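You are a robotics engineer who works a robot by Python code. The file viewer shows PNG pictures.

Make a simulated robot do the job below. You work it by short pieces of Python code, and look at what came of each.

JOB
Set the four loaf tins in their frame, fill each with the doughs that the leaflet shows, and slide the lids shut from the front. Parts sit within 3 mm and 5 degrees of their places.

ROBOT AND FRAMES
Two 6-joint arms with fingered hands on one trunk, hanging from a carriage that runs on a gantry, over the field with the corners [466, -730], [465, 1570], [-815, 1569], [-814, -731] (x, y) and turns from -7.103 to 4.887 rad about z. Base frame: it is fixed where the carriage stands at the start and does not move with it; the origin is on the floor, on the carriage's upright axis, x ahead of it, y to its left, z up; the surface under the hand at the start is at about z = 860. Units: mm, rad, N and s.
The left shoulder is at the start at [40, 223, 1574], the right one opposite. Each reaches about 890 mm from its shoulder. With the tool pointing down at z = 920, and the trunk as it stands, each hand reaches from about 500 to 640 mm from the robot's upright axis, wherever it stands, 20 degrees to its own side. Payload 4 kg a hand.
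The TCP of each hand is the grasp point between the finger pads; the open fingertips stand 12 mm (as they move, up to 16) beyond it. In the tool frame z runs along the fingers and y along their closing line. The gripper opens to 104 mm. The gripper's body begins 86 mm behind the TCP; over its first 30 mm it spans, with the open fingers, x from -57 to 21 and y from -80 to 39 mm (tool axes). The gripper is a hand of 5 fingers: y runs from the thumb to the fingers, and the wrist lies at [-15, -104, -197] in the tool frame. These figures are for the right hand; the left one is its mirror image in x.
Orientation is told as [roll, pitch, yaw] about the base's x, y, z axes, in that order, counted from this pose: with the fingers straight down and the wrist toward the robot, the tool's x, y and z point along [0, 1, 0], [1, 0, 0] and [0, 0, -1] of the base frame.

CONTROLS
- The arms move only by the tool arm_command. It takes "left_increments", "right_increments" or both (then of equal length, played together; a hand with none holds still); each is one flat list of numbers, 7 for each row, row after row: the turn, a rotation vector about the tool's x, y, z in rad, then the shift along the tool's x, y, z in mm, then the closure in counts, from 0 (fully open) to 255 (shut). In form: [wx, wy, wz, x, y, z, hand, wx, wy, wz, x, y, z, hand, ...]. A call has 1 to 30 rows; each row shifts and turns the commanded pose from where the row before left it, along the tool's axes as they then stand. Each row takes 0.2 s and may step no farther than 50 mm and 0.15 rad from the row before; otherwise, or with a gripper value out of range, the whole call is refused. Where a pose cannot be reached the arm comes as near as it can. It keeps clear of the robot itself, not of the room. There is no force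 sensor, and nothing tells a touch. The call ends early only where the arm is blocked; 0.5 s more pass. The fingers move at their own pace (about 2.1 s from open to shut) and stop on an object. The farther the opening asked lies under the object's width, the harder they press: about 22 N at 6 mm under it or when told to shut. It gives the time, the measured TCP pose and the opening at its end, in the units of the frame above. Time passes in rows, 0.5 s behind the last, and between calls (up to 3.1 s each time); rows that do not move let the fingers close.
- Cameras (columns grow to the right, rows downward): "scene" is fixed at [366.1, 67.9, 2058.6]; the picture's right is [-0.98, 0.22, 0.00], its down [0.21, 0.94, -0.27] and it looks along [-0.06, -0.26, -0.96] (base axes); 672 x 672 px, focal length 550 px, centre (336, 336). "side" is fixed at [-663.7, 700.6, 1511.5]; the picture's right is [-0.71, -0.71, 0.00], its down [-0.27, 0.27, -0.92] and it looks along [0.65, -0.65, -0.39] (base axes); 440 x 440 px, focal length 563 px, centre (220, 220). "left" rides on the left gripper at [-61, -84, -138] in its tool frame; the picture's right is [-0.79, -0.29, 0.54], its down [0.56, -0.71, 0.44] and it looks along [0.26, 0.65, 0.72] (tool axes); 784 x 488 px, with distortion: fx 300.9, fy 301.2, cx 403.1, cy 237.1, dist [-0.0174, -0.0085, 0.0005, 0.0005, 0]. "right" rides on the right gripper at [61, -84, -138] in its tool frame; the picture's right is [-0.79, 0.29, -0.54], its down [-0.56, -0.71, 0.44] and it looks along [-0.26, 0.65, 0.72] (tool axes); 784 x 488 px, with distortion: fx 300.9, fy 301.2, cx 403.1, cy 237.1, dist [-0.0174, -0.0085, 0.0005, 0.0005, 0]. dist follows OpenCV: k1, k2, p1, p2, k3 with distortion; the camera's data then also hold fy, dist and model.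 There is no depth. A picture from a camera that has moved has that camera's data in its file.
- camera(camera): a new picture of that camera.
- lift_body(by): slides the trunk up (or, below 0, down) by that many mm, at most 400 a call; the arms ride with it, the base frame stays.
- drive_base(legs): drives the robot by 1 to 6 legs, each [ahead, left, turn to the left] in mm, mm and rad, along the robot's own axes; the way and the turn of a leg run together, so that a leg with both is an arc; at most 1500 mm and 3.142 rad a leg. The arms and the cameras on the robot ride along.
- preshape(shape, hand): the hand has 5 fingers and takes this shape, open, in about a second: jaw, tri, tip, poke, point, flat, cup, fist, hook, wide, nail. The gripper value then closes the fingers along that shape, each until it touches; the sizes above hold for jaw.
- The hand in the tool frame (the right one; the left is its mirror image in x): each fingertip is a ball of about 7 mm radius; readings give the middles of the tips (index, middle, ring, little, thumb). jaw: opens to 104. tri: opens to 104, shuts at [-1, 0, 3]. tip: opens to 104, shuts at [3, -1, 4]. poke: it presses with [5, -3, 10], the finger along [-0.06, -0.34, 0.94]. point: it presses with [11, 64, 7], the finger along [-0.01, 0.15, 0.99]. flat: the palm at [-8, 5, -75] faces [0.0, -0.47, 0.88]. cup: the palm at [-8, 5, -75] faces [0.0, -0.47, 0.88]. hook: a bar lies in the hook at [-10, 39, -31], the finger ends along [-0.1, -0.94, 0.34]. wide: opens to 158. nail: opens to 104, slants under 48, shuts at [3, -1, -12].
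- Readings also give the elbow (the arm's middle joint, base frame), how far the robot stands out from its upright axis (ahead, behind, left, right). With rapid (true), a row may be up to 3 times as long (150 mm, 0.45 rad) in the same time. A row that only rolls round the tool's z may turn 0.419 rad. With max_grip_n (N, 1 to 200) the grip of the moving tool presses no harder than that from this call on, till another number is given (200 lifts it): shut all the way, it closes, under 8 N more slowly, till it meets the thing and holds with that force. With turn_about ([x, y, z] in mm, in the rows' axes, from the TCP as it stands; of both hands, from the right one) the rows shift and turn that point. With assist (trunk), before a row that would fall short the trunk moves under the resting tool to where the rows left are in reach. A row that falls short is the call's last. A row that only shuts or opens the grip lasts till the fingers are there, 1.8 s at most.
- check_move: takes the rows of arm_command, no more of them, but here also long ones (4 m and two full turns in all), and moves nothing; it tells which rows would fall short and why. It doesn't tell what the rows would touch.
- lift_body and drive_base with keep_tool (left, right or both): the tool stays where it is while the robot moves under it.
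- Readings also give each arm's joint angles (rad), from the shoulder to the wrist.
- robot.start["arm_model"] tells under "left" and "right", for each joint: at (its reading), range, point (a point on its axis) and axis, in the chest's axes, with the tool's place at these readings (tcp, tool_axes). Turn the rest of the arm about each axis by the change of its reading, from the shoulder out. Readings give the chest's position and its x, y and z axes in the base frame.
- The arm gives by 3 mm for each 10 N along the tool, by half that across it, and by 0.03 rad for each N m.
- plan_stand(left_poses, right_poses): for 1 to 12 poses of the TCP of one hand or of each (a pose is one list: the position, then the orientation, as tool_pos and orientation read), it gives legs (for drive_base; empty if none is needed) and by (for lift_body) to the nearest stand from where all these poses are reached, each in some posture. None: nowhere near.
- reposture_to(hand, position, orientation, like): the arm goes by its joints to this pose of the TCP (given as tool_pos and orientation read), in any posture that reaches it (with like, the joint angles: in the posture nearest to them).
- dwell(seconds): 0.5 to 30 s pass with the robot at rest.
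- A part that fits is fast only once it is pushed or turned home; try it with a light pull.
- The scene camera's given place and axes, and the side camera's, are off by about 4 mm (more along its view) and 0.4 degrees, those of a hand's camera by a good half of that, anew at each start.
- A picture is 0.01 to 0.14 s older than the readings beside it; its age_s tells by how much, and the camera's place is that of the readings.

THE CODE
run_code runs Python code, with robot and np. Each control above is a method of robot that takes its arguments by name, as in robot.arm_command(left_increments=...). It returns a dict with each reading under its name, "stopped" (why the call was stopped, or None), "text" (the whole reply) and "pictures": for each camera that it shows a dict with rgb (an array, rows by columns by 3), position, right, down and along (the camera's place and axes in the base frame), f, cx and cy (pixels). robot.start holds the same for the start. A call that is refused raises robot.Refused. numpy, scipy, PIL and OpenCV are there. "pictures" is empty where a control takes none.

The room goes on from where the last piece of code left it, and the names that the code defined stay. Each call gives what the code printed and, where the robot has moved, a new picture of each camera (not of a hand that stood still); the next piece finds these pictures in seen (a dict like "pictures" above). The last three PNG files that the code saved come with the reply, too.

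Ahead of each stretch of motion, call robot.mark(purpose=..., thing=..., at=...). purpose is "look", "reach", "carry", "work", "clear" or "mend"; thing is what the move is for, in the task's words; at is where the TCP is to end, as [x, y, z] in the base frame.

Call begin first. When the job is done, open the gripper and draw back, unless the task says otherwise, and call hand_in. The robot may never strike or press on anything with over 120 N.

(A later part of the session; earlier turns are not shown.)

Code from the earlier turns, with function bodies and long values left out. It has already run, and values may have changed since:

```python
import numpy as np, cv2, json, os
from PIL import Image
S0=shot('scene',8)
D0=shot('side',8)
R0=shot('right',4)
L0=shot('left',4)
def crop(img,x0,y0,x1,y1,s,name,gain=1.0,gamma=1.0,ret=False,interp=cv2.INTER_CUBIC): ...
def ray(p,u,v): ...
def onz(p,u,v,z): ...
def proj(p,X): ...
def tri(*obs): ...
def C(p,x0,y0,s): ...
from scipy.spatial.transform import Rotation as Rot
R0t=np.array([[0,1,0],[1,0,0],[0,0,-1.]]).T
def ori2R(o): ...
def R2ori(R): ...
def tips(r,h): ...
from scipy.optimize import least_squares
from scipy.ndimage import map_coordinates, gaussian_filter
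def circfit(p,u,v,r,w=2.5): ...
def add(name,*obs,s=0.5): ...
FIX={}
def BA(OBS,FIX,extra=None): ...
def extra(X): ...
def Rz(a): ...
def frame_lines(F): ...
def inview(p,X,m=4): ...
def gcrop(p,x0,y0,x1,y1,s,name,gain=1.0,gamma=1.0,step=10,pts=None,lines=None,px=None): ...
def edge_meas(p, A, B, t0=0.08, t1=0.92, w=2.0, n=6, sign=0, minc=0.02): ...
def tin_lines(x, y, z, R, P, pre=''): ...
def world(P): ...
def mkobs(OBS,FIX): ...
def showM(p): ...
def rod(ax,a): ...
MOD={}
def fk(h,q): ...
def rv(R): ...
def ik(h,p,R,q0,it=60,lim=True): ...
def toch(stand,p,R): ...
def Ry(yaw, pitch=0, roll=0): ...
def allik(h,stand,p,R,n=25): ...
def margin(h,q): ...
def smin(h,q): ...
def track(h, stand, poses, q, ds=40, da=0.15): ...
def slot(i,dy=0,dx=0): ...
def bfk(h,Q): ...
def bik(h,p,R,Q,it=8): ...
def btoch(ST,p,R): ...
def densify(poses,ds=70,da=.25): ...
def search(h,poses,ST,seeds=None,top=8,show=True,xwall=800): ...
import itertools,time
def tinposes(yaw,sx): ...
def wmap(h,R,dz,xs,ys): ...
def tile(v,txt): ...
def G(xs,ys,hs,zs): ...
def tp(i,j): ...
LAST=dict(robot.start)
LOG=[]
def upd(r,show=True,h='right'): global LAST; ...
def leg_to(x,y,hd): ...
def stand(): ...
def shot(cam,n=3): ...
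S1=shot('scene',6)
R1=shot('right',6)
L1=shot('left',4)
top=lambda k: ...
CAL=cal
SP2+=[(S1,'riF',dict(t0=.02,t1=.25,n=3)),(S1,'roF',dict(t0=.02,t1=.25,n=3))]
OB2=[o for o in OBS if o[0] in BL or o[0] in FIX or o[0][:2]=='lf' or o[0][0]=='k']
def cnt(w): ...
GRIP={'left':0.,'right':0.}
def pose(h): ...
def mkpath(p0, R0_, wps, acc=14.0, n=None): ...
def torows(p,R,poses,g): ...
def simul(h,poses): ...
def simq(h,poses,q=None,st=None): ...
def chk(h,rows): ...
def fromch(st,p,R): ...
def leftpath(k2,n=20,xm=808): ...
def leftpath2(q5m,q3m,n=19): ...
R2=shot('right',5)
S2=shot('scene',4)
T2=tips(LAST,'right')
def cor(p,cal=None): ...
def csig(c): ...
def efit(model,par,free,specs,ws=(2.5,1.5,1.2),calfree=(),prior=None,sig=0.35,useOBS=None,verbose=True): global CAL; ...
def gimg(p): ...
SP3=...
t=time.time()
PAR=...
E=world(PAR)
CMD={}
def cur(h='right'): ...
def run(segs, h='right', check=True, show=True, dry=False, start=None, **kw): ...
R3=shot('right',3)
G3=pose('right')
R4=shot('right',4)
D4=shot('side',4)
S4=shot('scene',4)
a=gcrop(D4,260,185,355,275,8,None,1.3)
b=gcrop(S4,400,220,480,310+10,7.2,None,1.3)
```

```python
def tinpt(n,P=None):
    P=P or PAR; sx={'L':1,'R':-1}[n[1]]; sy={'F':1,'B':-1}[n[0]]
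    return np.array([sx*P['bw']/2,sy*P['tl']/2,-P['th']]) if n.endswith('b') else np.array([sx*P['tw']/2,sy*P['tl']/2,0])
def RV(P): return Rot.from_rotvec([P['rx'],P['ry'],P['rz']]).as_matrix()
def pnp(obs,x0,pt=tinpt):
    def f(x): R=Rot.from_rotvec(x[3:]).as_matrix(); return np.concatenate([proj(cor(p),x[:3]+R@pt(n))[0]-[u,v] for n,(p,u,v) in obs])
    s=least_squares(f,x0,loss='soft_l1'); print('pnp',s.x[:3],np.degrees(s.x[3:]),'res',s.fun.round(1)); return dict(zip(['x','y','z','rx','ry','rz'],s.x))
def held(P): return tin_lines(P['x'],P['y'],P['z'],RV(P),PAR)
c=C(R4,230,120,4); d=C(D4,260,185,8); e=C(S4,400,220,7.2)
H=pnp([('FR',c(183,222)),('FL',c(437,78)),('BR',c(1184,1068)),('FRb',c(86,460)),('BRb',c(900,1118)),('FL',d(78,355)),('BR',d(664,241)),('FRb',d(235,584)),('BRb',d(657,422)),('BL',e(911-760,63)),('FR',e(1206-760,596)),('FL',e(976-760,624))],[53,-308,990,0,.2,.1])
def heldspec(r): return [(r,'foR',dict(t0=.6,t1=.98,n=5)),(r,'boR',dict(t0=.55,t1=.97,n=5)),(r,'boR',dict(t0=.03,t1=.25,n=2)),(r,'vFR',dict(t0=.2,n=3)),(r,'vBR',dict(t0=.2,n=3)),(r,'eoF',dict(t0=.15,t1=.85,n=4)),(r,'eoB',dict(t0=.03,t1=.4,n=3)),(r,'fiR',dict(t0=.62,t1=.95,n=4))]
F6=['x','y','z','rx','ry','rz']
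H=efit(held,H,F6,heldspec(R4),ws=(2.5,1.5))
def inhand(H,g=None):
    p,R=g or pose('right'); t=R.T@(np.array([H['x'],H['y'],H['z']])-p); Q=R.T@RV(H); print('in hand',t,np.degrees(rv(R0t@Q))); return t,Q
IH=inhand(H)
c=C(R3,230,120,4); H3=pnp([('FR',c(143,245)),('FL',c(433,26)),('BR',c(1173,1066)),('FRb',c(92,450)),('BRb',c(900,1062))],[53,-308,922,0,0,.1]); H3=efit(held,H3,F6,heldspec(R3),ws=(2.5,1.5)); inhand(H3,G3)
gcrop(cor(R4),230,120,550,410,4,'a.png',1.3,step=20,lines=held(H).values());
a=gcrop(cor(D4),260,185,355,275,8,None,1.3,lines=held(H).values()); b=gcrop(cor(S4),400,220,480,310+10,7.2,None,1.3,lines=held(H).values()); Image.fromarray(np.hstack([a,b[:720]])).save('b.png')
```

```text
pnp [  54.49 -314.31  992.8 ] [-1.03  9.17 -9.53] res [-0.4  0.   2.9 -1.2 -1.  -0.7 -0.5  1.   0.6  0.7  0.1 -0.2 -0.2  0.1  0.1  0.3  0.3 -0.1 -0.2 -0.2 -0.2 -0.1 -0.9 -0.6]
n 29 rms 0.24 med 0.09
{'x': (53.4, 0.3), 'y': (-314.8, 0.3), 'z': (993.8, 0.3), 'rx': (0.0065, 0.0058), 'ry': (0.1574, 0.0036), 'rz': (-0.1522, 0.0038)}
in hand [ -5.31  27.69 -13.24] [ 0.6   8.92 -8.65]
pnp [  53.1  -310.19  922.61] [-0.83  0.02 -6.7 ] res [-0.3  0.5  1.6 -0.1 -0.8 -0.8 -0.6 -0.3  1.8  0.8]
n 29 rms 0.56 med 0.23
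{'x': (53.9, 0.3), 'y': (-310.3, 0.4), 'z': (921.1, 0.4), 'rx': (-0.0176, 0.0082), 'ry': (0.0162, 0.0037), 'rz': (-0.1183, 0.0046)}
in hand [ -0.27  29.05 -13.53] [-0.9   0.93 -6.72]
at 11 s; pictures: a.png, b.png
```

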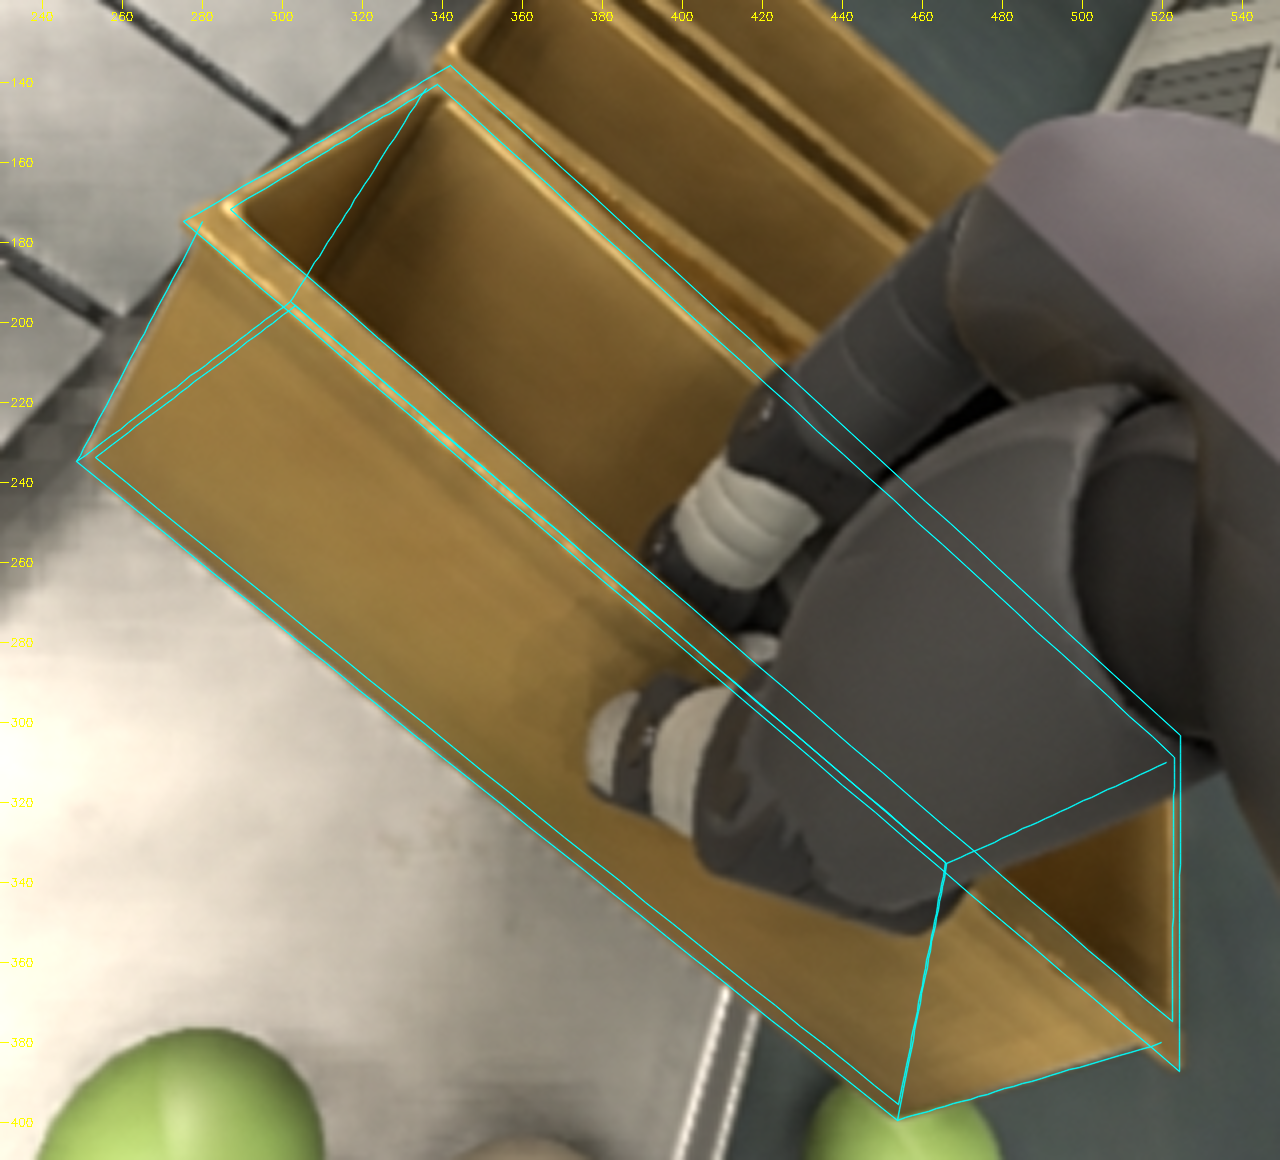

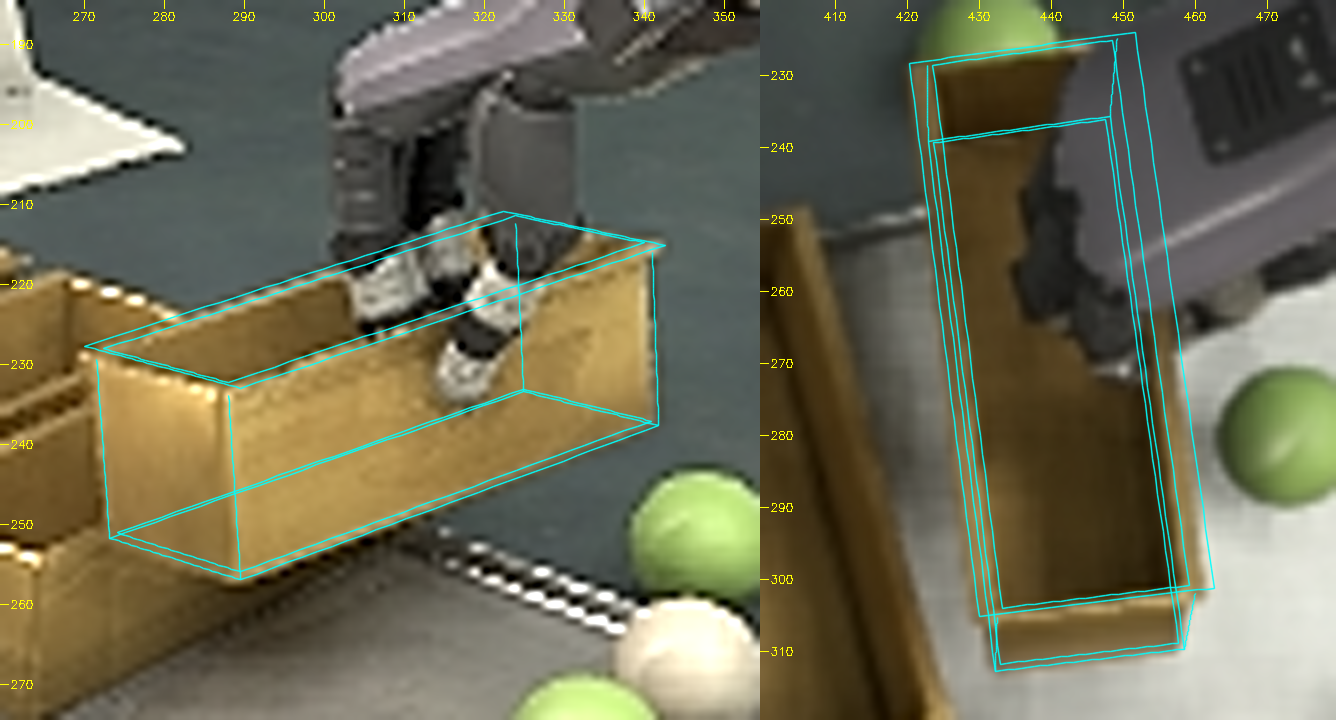

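```python
def scspec(s): return [(s,'foL',dict(n=6)),(s,'foR',dict(t0=.62,t1=.97,n=3)),(s,'boF',dict(n=3)),(s,'eoB',dict(t0=.45,n=2)),(s,'fiR',dict(t0=.62,t1=.95,n=3))]
def sdspec(d): return [(d,'boR',dict(t0=.05,t1=.5,n=3,w=.8)),(d,'vBR',dict(t0=.2,n=2,w=.8)),(d,'boF',dict(n=2,w=.8))]
H=dict(zip(F6,[54.5,-314.3,992.8,*np.radians([-1,9.2,-9.5])]))
H=efit(held,H,F6,heldspec(R4)+scspec(S4)+sdspec(D4),ws=(2,1.3)); IH=inhand(H)
for m,r_ in zip(efit.M,efit.r):
    if abs(r_)>.6: print(m[0]['cam'],m[1],round(m[2],2),round(r_,1),end='; ')
def handfor(pos,Rt,IH): R=Rt@IH[1].T; return np.array(pos)-R@IH[0],R
ZS=PAR['zf']+PAR['th']; FY=PAR['yaw']; print(ZS,FY)
p,R=handfor([*slot(0),ZS+32],Rz(FY),IH); print(p,R2ori(R))
for dx in (0,-30,-60):
    run([([([70,-300,990],Rot.from_rotvec(.3*rv(R@Ry(0).T)).as_matrix()@Ry(0),35,40),([330,-235,990],R,45,80),(p+[dx,0,10],R,40,30),(p+[dx,0,-32],R,15)],255)],dry=True)
```

```text
n 52 rms 0.32 med 0.18
{'x': (54.2, 0.1), 'y': (-314.0, 0.2), 'z': (992.9, 0.2), 'rx': (-0.0105, 0.003), 'ry': (0.1669, 0.0024), 'rz': (-0.1628, 0.0022)}
in hand [ -4.55  28.51 -12.36] [-0.37  9.47 -9.25]
right boR 0.08 0.9; right vFR 0.32 0.7; scene eoB 0.57 0.9; side vBR 0.38 -0.7; 925.4868840969274 -0.06810568930639688
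[ 626.25 -197.5   940.58] [-0.01 -0.17  0.09]
rows 19 err 0.0 margin 0.26 smin 42 dq 0.21 [ 0.48 -0.13  0.66  0.75 -0.68 -1.31]
rows 18 err 0.0 margin 0.29 smin 61 dq 0.22 [ 0.35 -0.1   0.86  0.72 -0.76 -1.26]
rows 17 err 0.0 margin 0.32 smin 61 dq 0.22 [ 0.26 -0.07  1.    0.73 -0.81 -1.24]
at 11 s; pictures: scene, side
```

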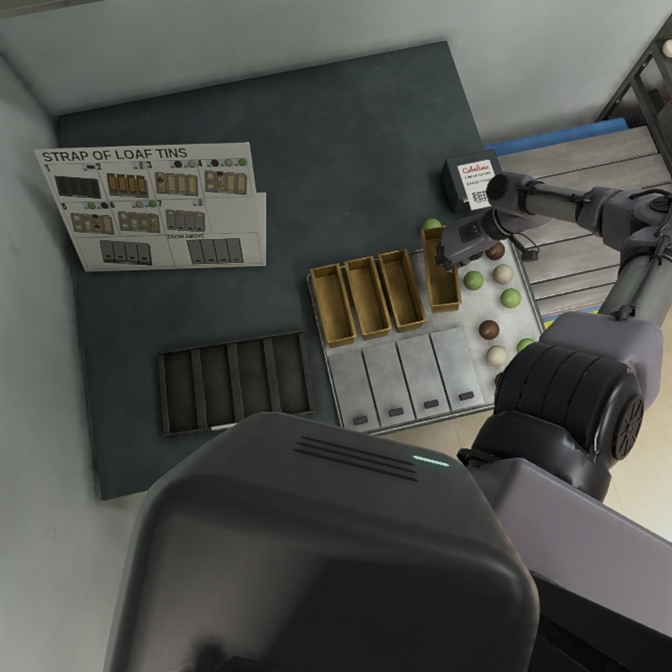

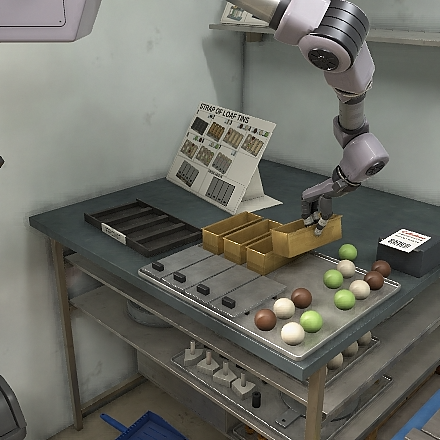

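```python
p,R=handfor([*slot(0),ZS+28],Rz(FY),IH)
run([([([70,-300,990],Rot.from_rotvec(.3*rv(R@Ry(0).T)).as_matrix()@Ry(0),35,40),([340,-235,988],R,45,80),(p+[0,0,14],R,40,40),(p,R,15)],255)])
def predict(IH):
    p,R=pose('right'); return dict(zip(F6,[*(p+R@IH[0]),*rv(R@IH[1])]))
R5=shot('right',4); D5=shot('side',4); S5=shot('scene',4); H=predict(IH); E=world(PAR)
fl=[v for k,v in E.items() if k[:2] in('ri','sL','sR','eo')]
gcrop(cor(R5),130,60,560,488,3,'a.png',1.8,.8,step=20,lines=list(held(H).values())+fl);
a=gcrop(cor(D5),75,150,185,250,7,None,1.5,lines=held(H).values()); b=gcrop(cor(S5),135,335,225,435,7,None,1.8,lines=held(H).values()); Image.fromarray(np.hstack([a,b])).save('b.png')
```

```text
rows 18 err 0.0 margin 0.25 smin 61 dq 0.21 [ 0.38 -0.14  0.9   0.62 -0.79 -1.17]
t 15.1 stop None | right [625.9, -195.6, 938.9] [-0.001, -0.17, 0.097] w 0.1 | base [278.2, 240.4, -0.755]
  off target [-0.35  1.9   2.32] [ 6.4  -4.39  3.66]
at 15 s; pictures: scene, right, side, a.png, b.png
```

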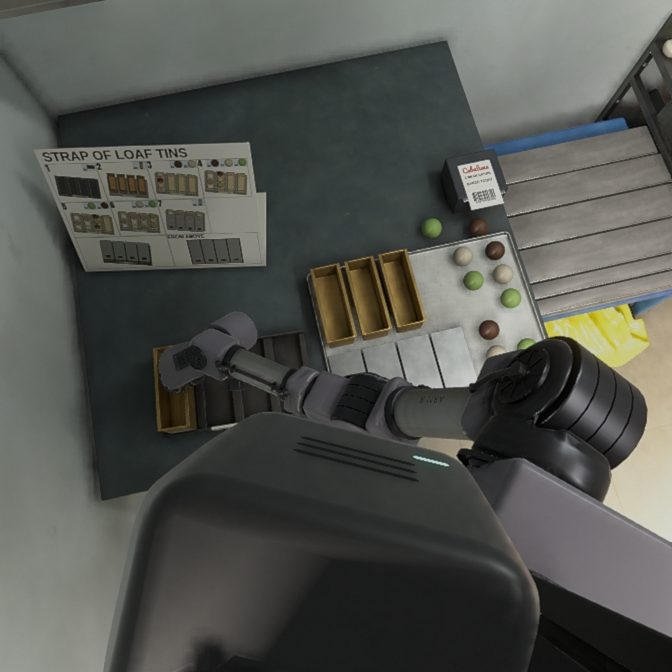

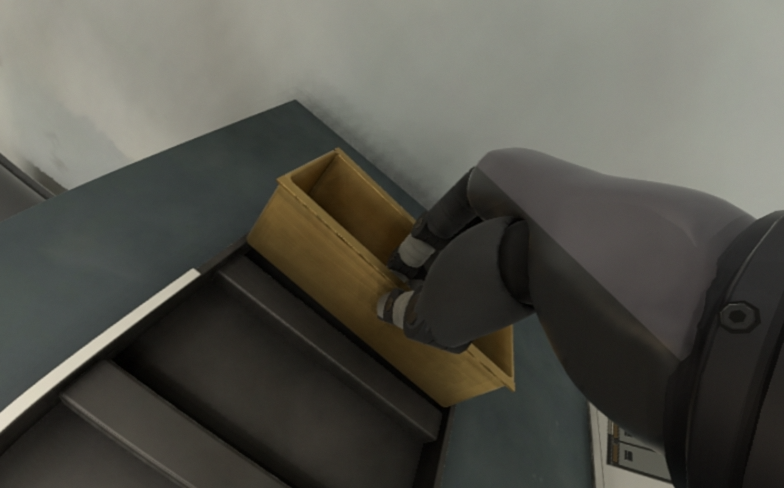

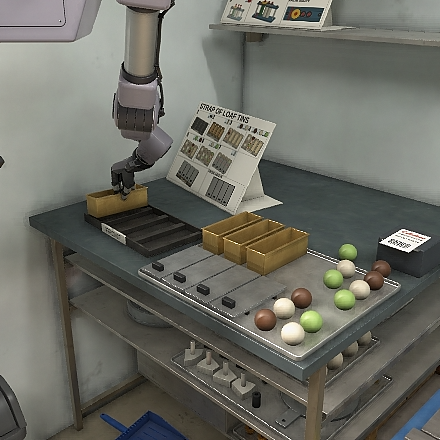

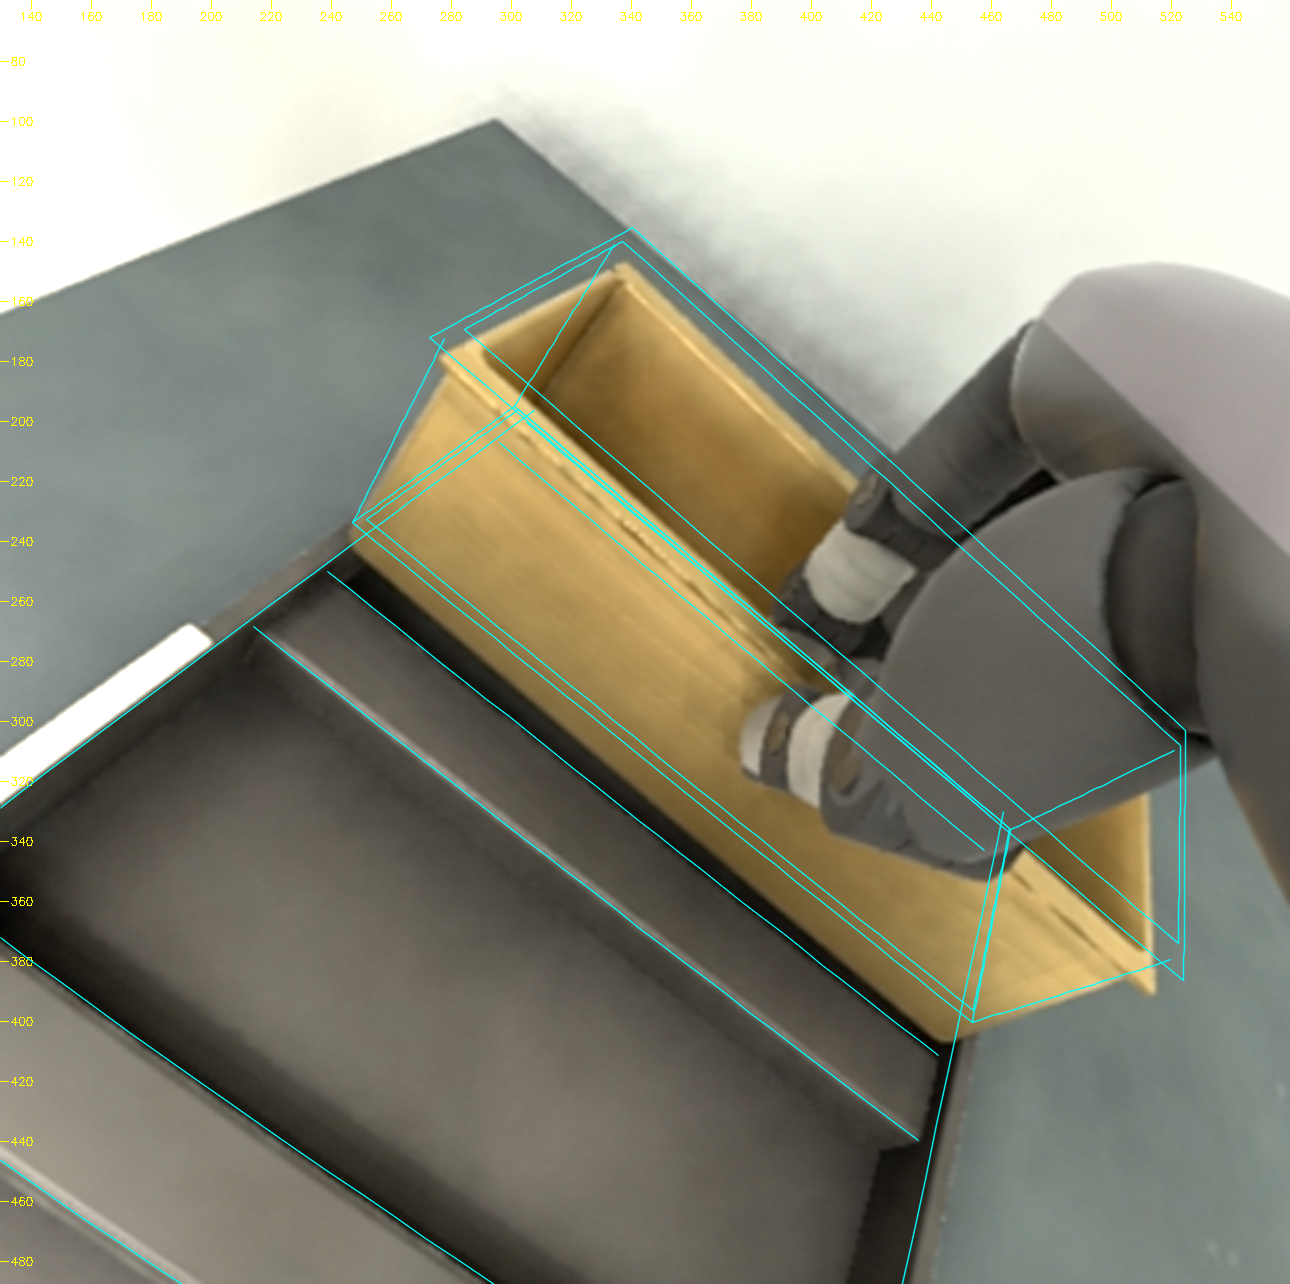

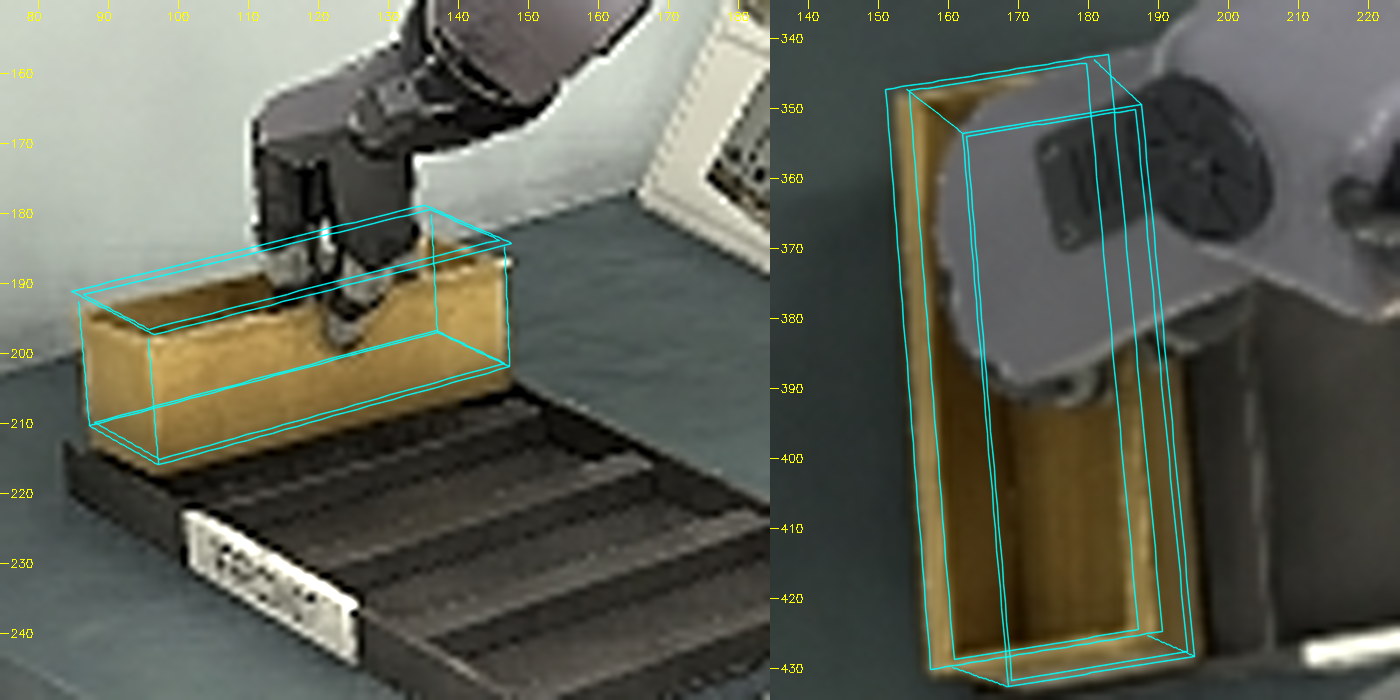

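```python
c=C(R5,130,60,3); d=C(D5,75,150,7); e=C(S5,135,335,7)
H=pnp([('FR',c(438,358)),('FL',c(623,261)),('BR',c(1157,997)),('FRb',c(349,540)),('BRb',c(946,1044)),('BR',d(514,262)),('FRb',d(162,478)),('BRb',d(512,385)),('BL',e(890-770,95)),('FL',e(930-770,676))],[H[k] for k in F6])
H=efit(held,H,F6,heldspec(R5)+[(R5,'foL',dict(t0=.6,t1=.97,n=4)),(S5,'foL'),(S5,'eoF',dict(n=3)),(D5,'boR',dict(w=.8)),(D5,'vBR',dict(t0=.2,n=2,w=.8)),(D5,'foL',dict(t0=.6,n=2,w=.8))],ws=(2,1.3)); IH=inhand(H)
def relslot(H,j,P=None):
    P=P or PAR; Q=Rz(-P['yaw']); c=np.array([H['x'],H['y'],H['z']]); R=RV(H); o=np.array([P['cx'],P['cy'],0])
    f=lambda X: Q@(X-o)-[(1.5-j)*80,0,0]
    print('rim centre',f(c),'bottom centre',f(c+R@[0,0,-PAR['th']]),'deg',np.degrees(rv(Q@R)))
relslot(H,0)
def frspec(r,j):
    sp=[(r,'riF',dict(t0=.25,t1=.95,n=14)),(r,'riB',dict(t0=.25,t1=.95,n=14))]
    return sp
PF=efit(frame_lines,PAR,['cx','cy','yaw','zt','zd'],[(R5,'riF',dict(t0=.45,t1=.8,n=8)),(R5,'riB',dict(t0=.66,t1=.78,n=3)),(R5,'sR0'),(R5,'sL1'),(R5,'sR1',dict(t0=.4)),(R5,'sL2',dict(t0=.5))],ws=(2.5,1.5),prior=dict(zt=(887,1),zd=(882,1)))
relslot(H,0,PF)
E=frame_lines(PF); fl=[v for k,v in E.items() if k[:2] in('ri','sL','sR','eo')]
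gcrop(cor(R5),130,60,560,488,3,'a.png',1.8,.8,step=20,lines=list(held(H).values())+fl);
a=gcrop(cor(D5),75,150,185,250,7,None,1.5,lines=held(H).values()); b=gcrop(cor(S5),135,335,225,435,7,None,1.8,lines=held(H).values()); Image.fromarray(np.hstack([a,b])).save('b.png')
```

```text
pnp [ 653.47 -199.57  947.64] [ 1.29  2.92 -4.61] res [-0.3  0.2  1.7  0.1 -0.7 -0.8 -0.8 -0.   0.6  0.   0.1 -0.4 -0.2 -0.2  0.5 -0.   1.  -0.7 -0.1 -1.6]
n 51 rms 0.36 med 0.22
{'x': (653.8, 0.1), 'y': (-199.6, 0.2), 'z': (947.1, 0.1), 'rx': (0.0335, 0.0028), 'ry': (0.0654, 0.0019), 'rz': (-0.0702, 0.0028)}
in hand [-6.72 28.35 -3.47] [ 1.34 13.38 -9.74]
rim centre [  1.14  -0.08 947.12] bottom centre [ -2.71   1.74 889.27] deg [ 1.79  3.81 -0.12]
n 31 rms 0.34 med 0.29
{'cx': (532.6, 0.1), 'cy': (-191.3, 0.1), 'yaw': (-0.0722, 0.0013), 'zt': (889.1, 0.2), 'zd': (881.5, 0.2)}
rim centre [  1.41   0.38 947.12] bottom centre [ -2.45   2.19 889.27] deg [1.78 3.81 0.11]
at 15 s; pictures: a.png, b.png
```

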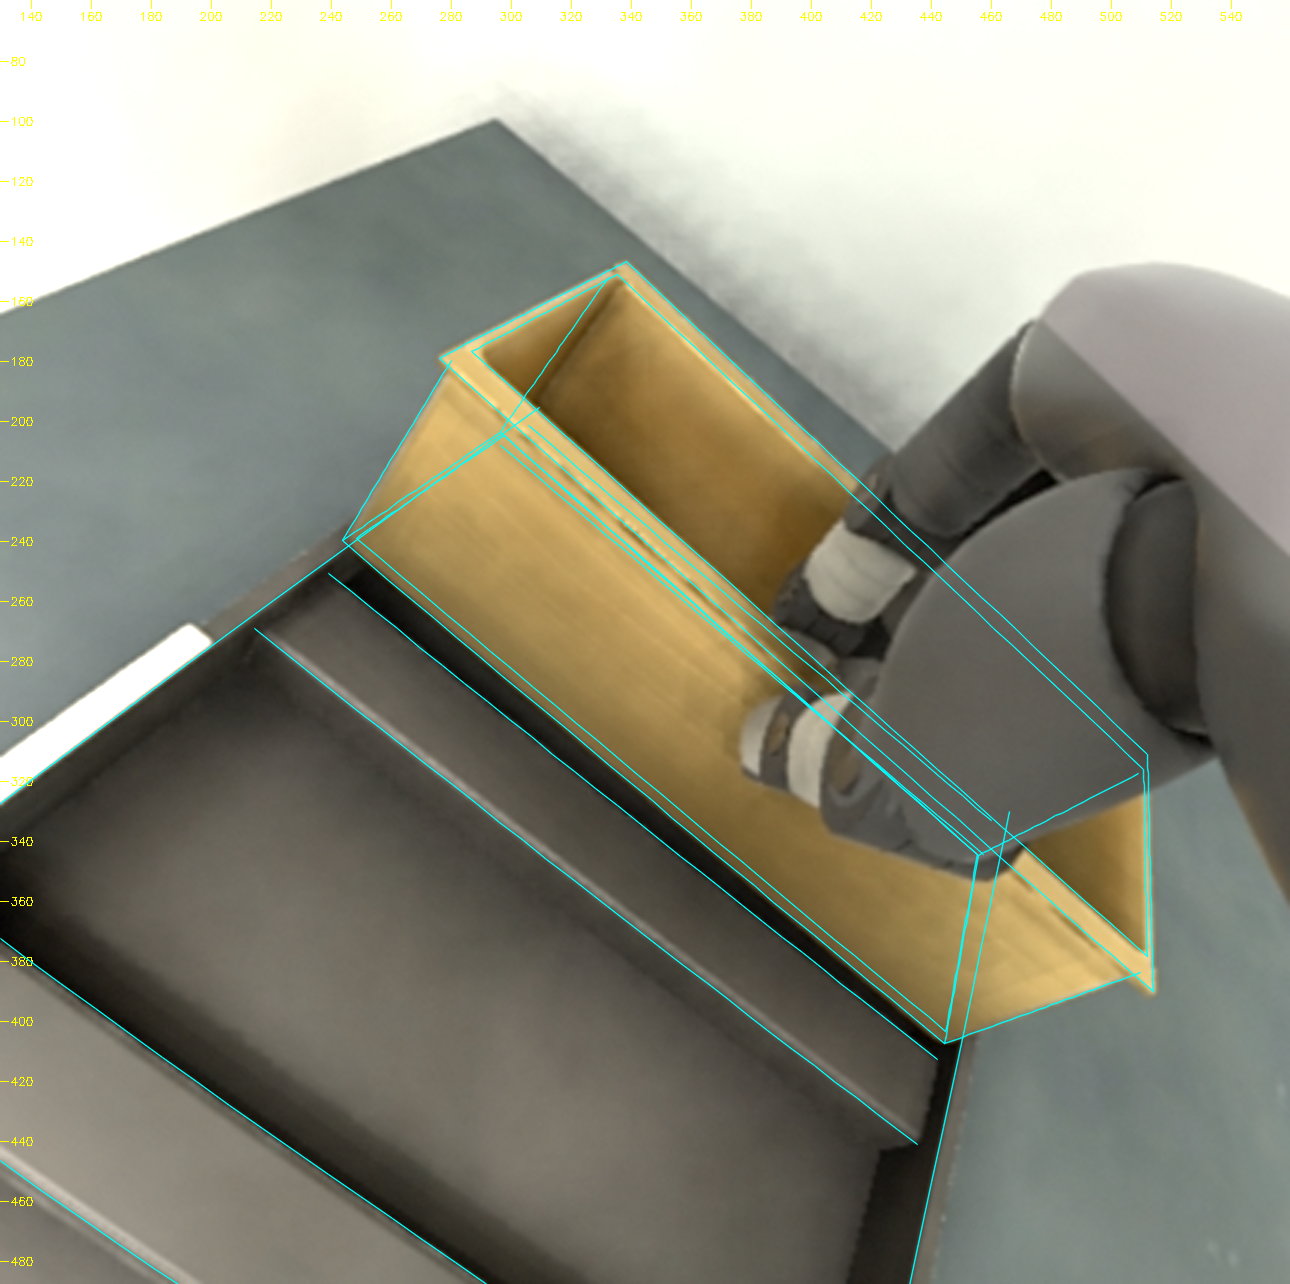

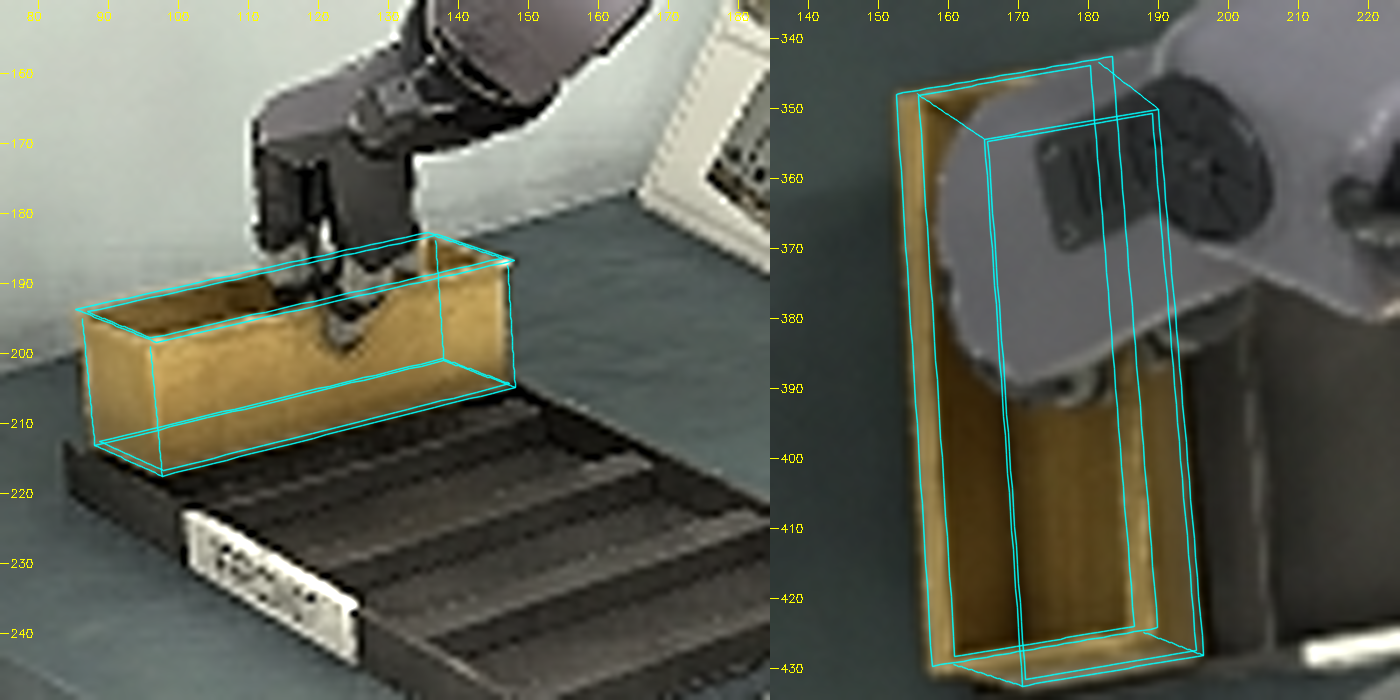

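```python
def TM(p,R): M=np.eye(4); M[:3,:3]=R; M[:3,3]=p; return M
def lp(i): return TM(LOG[i]['right_tool_pos'],ori2R(LOG[i]['right_orientation']))
def chestT(): s=stand(); return TM([s[0],s[1],s[3]],Rz(s[2]))
TC=TM([275.,238.1,1574.4],Rz(-.7526))@TM(MOD['right']['tcp'],Ry(0)); inv=np.linalg.inv
def pe(T,M): print(M[:3,3]-T[:3,3],1000*rv(M[:3,:3]@T[:3,:3].T))
pe(TC,lp(0))
TC=TC@inv(lp(0))@TM([27.4,-307.8,948],Ry(0)); pe(TC,lp(1))
TC=TC@inv(lp(1))@TM([26.3,-308.6,906],Ry(0)); pe(TC,lp(2))
TC=TC@inv(TM([26.3,-308.6,906],Ry(0)))@TM([26.3,-308.6,980],Ry(0)); pe(TC,lp(3))
TC=TC@inv(lp(3))@TM(*CMD['right']); pe(TC,lp(4))
# desired tin poses, as a rigid correction of the present one
Tt=TM([H['x'],H['y'],H['z']],RV(H)); Th=TM(*pose('right'))
PF2=dict(PAR); PF2.update(cx=532.7,cy=-191.3,yaw=-.070); PAR.update(cx=532.7,yaw=-.070); FY=PAR['yaw']
def tin_goal(j,zbot,rest=(0,0),dx=0,dy=0):
    R=Rz(FY)@Rot.from_rotvec([rest[0],rest[1],0]).as_matrix(); return TM(np.array([*slot(j,dy,dx),zbot])+R@[0,0,PAR['th']],R)
W=[]
for zb,rest,v,c in [(890,(.012,.03),6,3),(879,(.005,.015),7,3),(867,(0,.005),7,0)]:
    M=tin_goal(0,zb,rest)@inv(Tt)@Th; W.append((M[:3,3],M[:3,:3],v,c)); print(M[:3,3],R2ori(M[:3,:3]))
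run([(W,255)],check=False)
TC=TC@inv(Th)@TM(*CMD['right']); pe(TC,lp(-1))
R6=shot('right',3); D6=shot('side',3); S6=shot('scene',3)
def goalH(j): return dict(zip(F6,[*slot(j),ZS,0,0,FY]))
Hn=goalH(0)
gcrop(cor(R6),130,60,560,488,3,'a.png',1.8,.8,step=20,lines=list(held(Hn).values()));
a=gcrop(cor(D6),75,150,185,250,7,None,1.5,lines=held(Hn).values()); b=gcrop(cor(S6),135,335,225,435,7,None,1.8,lines=held(Hn).values()); Image.fromarray(np.hstack([a,b])).save('b.png')
```

```text
[ 0.85  0.06 -0.6 ] [ 0.68  0.73 -0.4 ]
[ 1.35  1.05 -1.64] [-1.32  0.73 -1.4 ]
[-0.09 -0.4  -0.03] [-3.32  0.73 -2.4 ]
[ 0.77  0.19 -1.03] [-5.32  2.73 -2.4 ]
[ 0.57  0.43 -0.95] [ 1.09 -1.66  1.26]
[ 626.53 -196.69  938.7 ] [-0.03 -0.2   0.1 ]
[ 625.83 -196.3   927.29] [-0.04 -0.22  0.1 ]
[ 625.36 -196.03  915.01] [-0.04 -0.23  0.11]
rows 6 err 0.0 margin 0.26 smin 53 dq 0.04 [ 0.41 -0.12  0.78  0.8  -0.69 -1.36]
t 16.6 stop None | right [624.1, -196.5, 914.9] [-0.037, -0.221, 0.106] w 0.1 | base [278.2, 240.4, -0.755]
  off target [-1.26 -0.47 -0.11] [5.43 4.93 1.73]
[-0.65 -0.02 -1.07] [6.52 3.27 2.99]
at 17 s; pictures: scene, right, side, a.png, b.png
```

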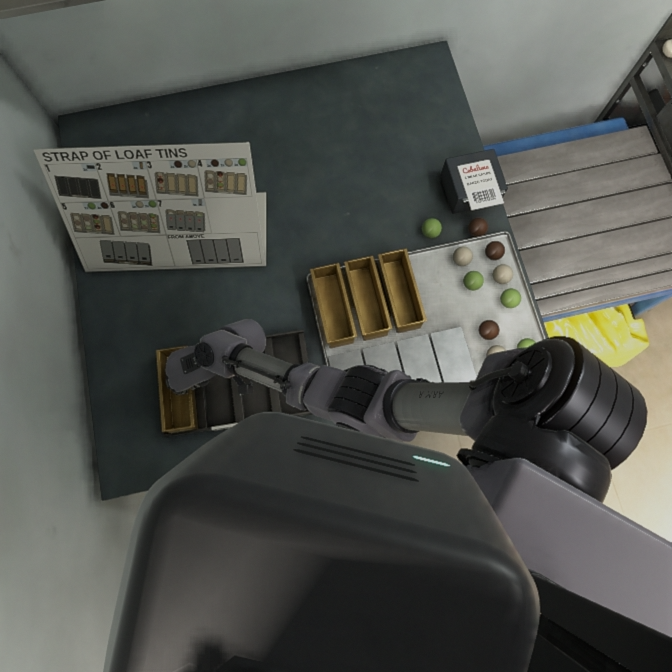

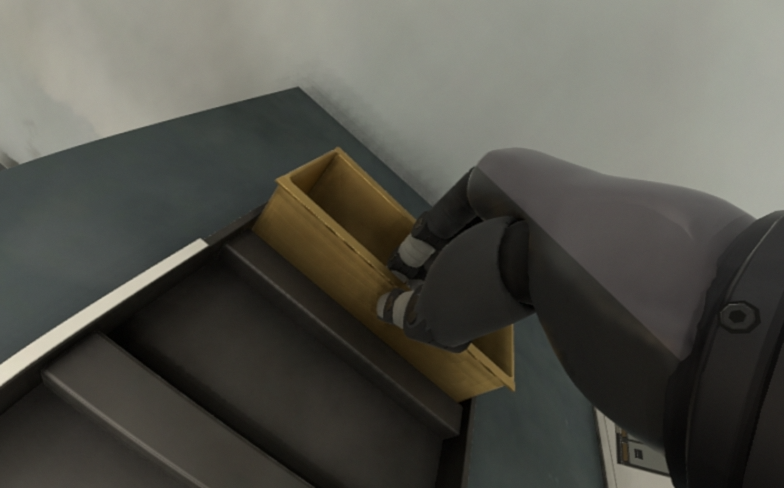

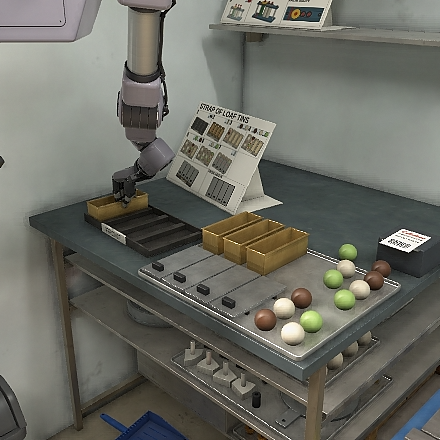

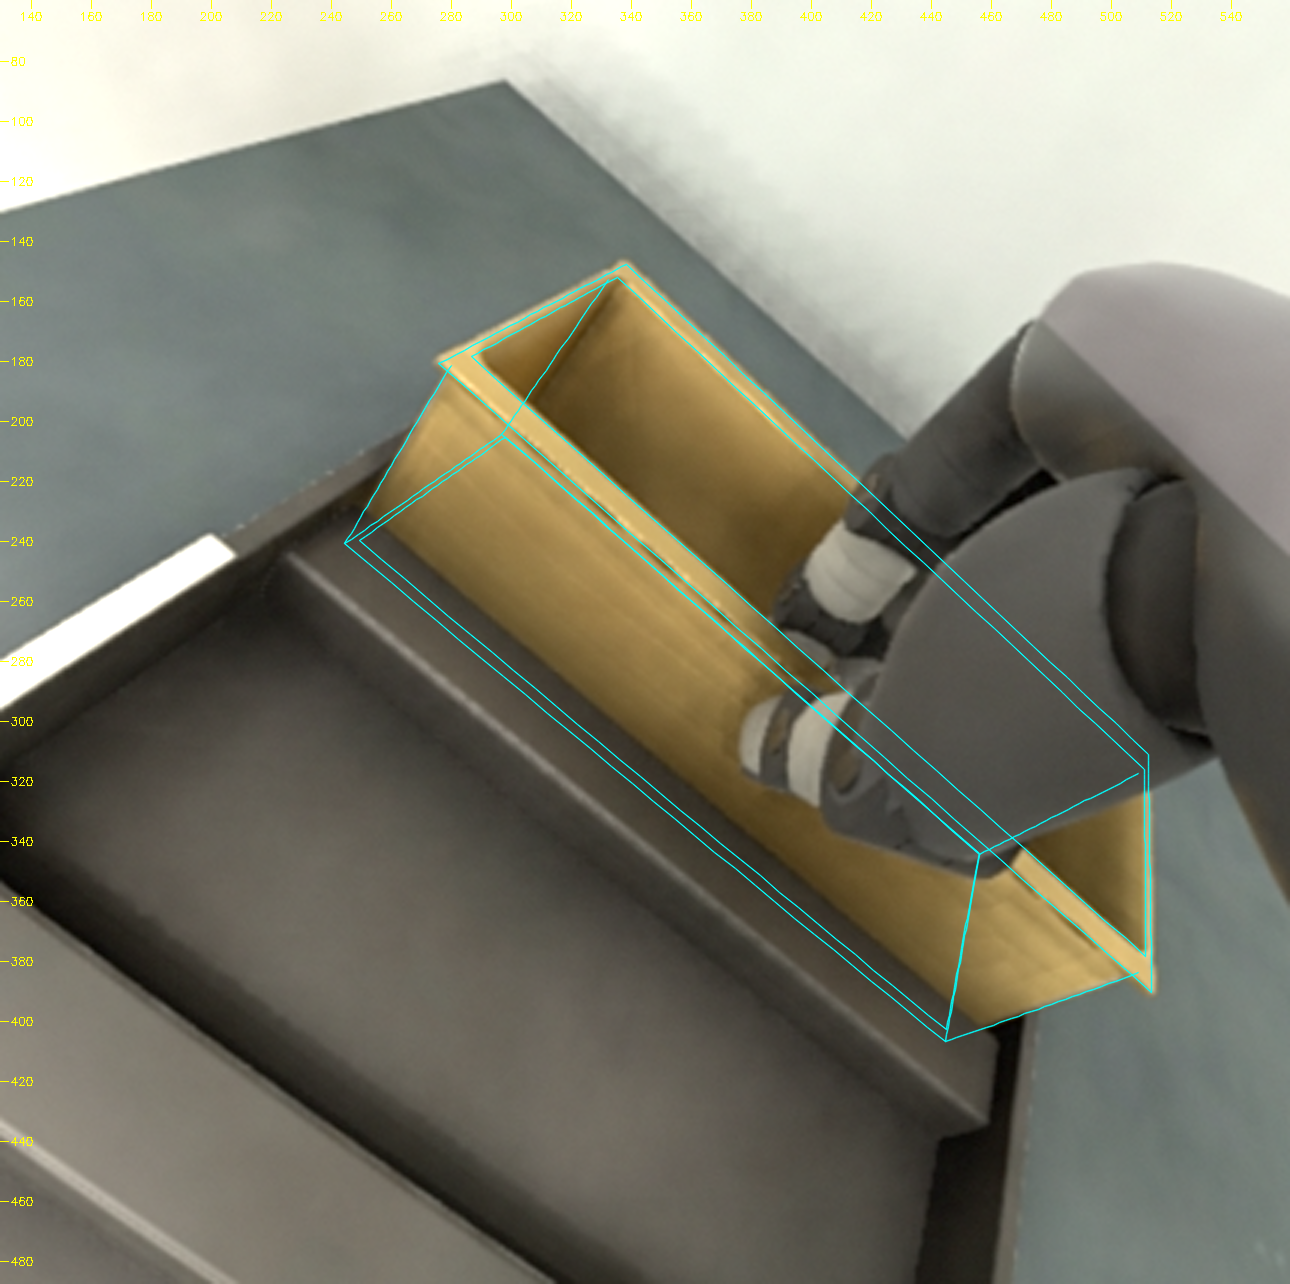

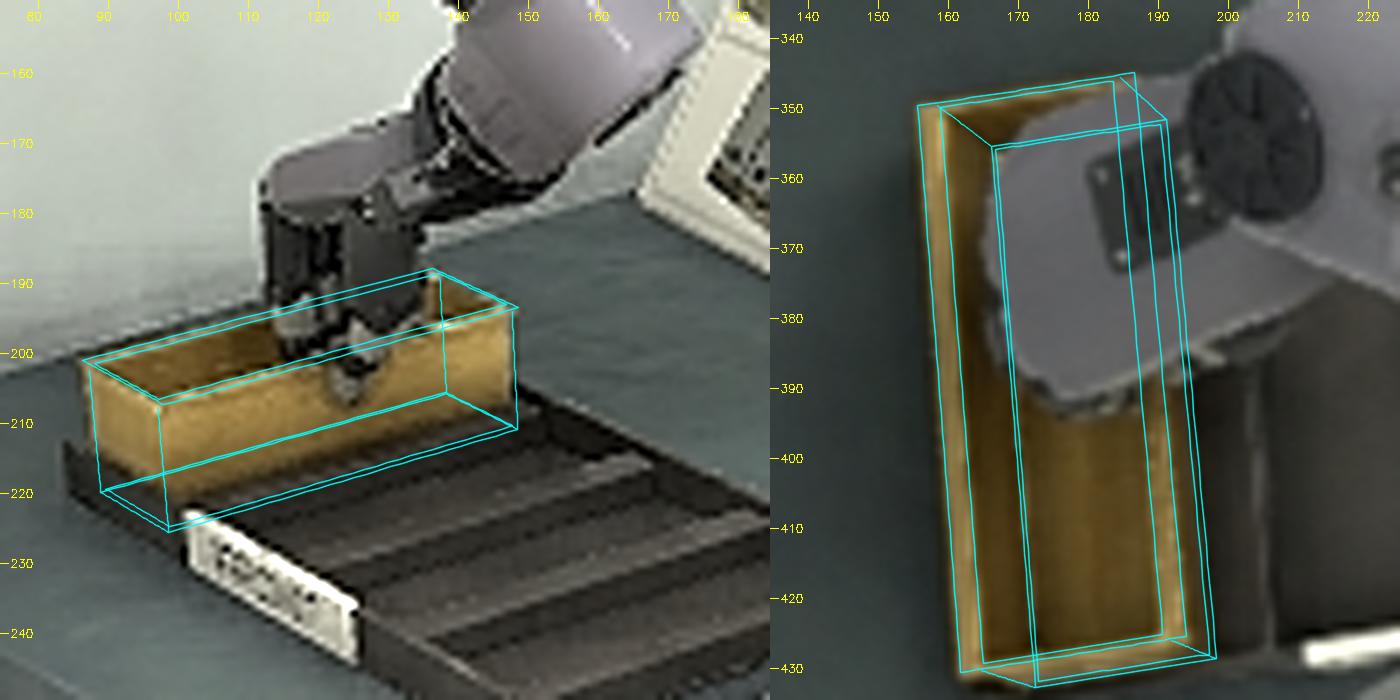

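```python
def cur(h='right'): return TC[:3,3].copy(),TC[:3,:3].copy()
_run=run
def run(segs,**kw):
    global TC
    r=_run(segs,**kw)
    if not kw.get('dry'): TC=TM(*CMD['right'])
    return r
def flat(P): return tin_lines(P['x'],P['y'],P['z'],Rz(P['rz']),PAR)
TIN={}
for i in range(3):
    TIN[i]=efit(flat,dict(x=PAR['tx']-i*PAR['tp'],y=PAR['ty'],z=PAR['tz'],rz=0.001),['x','y','rz'],[(S6,k,dict(n=4)) for k in ['foL','foR','eoB','boF','fiR']],ws=(1.5,1.2))
print(efit(flat,dict(x=PAR['tx']-2*PAR['tp'],y=PAR['ty'],z=PAR['tz'],rz=0.001),['x','y','rz'],[(S0,k,dict(n=4)) for k in ['foL','foR','eoB','boF','fiR']],ws=(1.5,1.2)))
IHn=(np.array([-5.5,28.3,-4.5]),R0t.T@Rot.from_rotvec(np.radians([0.5,13,-9.5])).as_matrix())
pk,Rk=handfor([PAR['tx']-2*PAR['tp'],PAR['ty'],PAR['tz']],np.eye(3),IHn); print(pk,R2ori(Rk))
p,R=cur()
up=lambda p,d: np.array(p)+[0,0,d]
run([([(up(p,-1.2),R,3)],255),(1,cnt(26)),([(up(p,55),R,25,25),(np.array([330,-255,975]),Rk,48,100),(up(pk,50),Rk,42,25),(pk,Rk,14)],cnt(26))],dry=True);
```

```text
n 20 rms 0.1 med 0.08
{'x': (287.4, 0.2), 'y': (-309.0, 0.3), 'rz': (-0.0006, 0.0054)}
n 20 rms 0.18 med 0.14
{'x': (209.2, 0.2), 'y': (-308.9, 0.3), 'rz': (0.001, 0.0058)}
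n 20 rms 0.08 med 0.05
{'x': (131.6, 0.2), 'y': (-308.7, 0.3), 'rz': (-0.0025, 0.0054)}
n 20 rms 0.13 med 0.13
{'x': (131.2, 0.2), 'y': (-308.8, 0.3), 'rz': (0.0, 0.0057)}
{'x': np.float64(131.20295198166215), 'y': np.float64(-308.8352340070916), 'z': np.float64(922.297852182138), 'rz': np.float64(1.6083715148908512e-06)}
[ 104.07 -307.74  911.45] [-0.03 -0.23  0.17]
rows 20 err 0.0 margin 0.26 smin 35 dq 0.18 [-0.07  0.75  0.71  1.99 -1.19 -2.15]
at 17 s; pictures: scene, side
```

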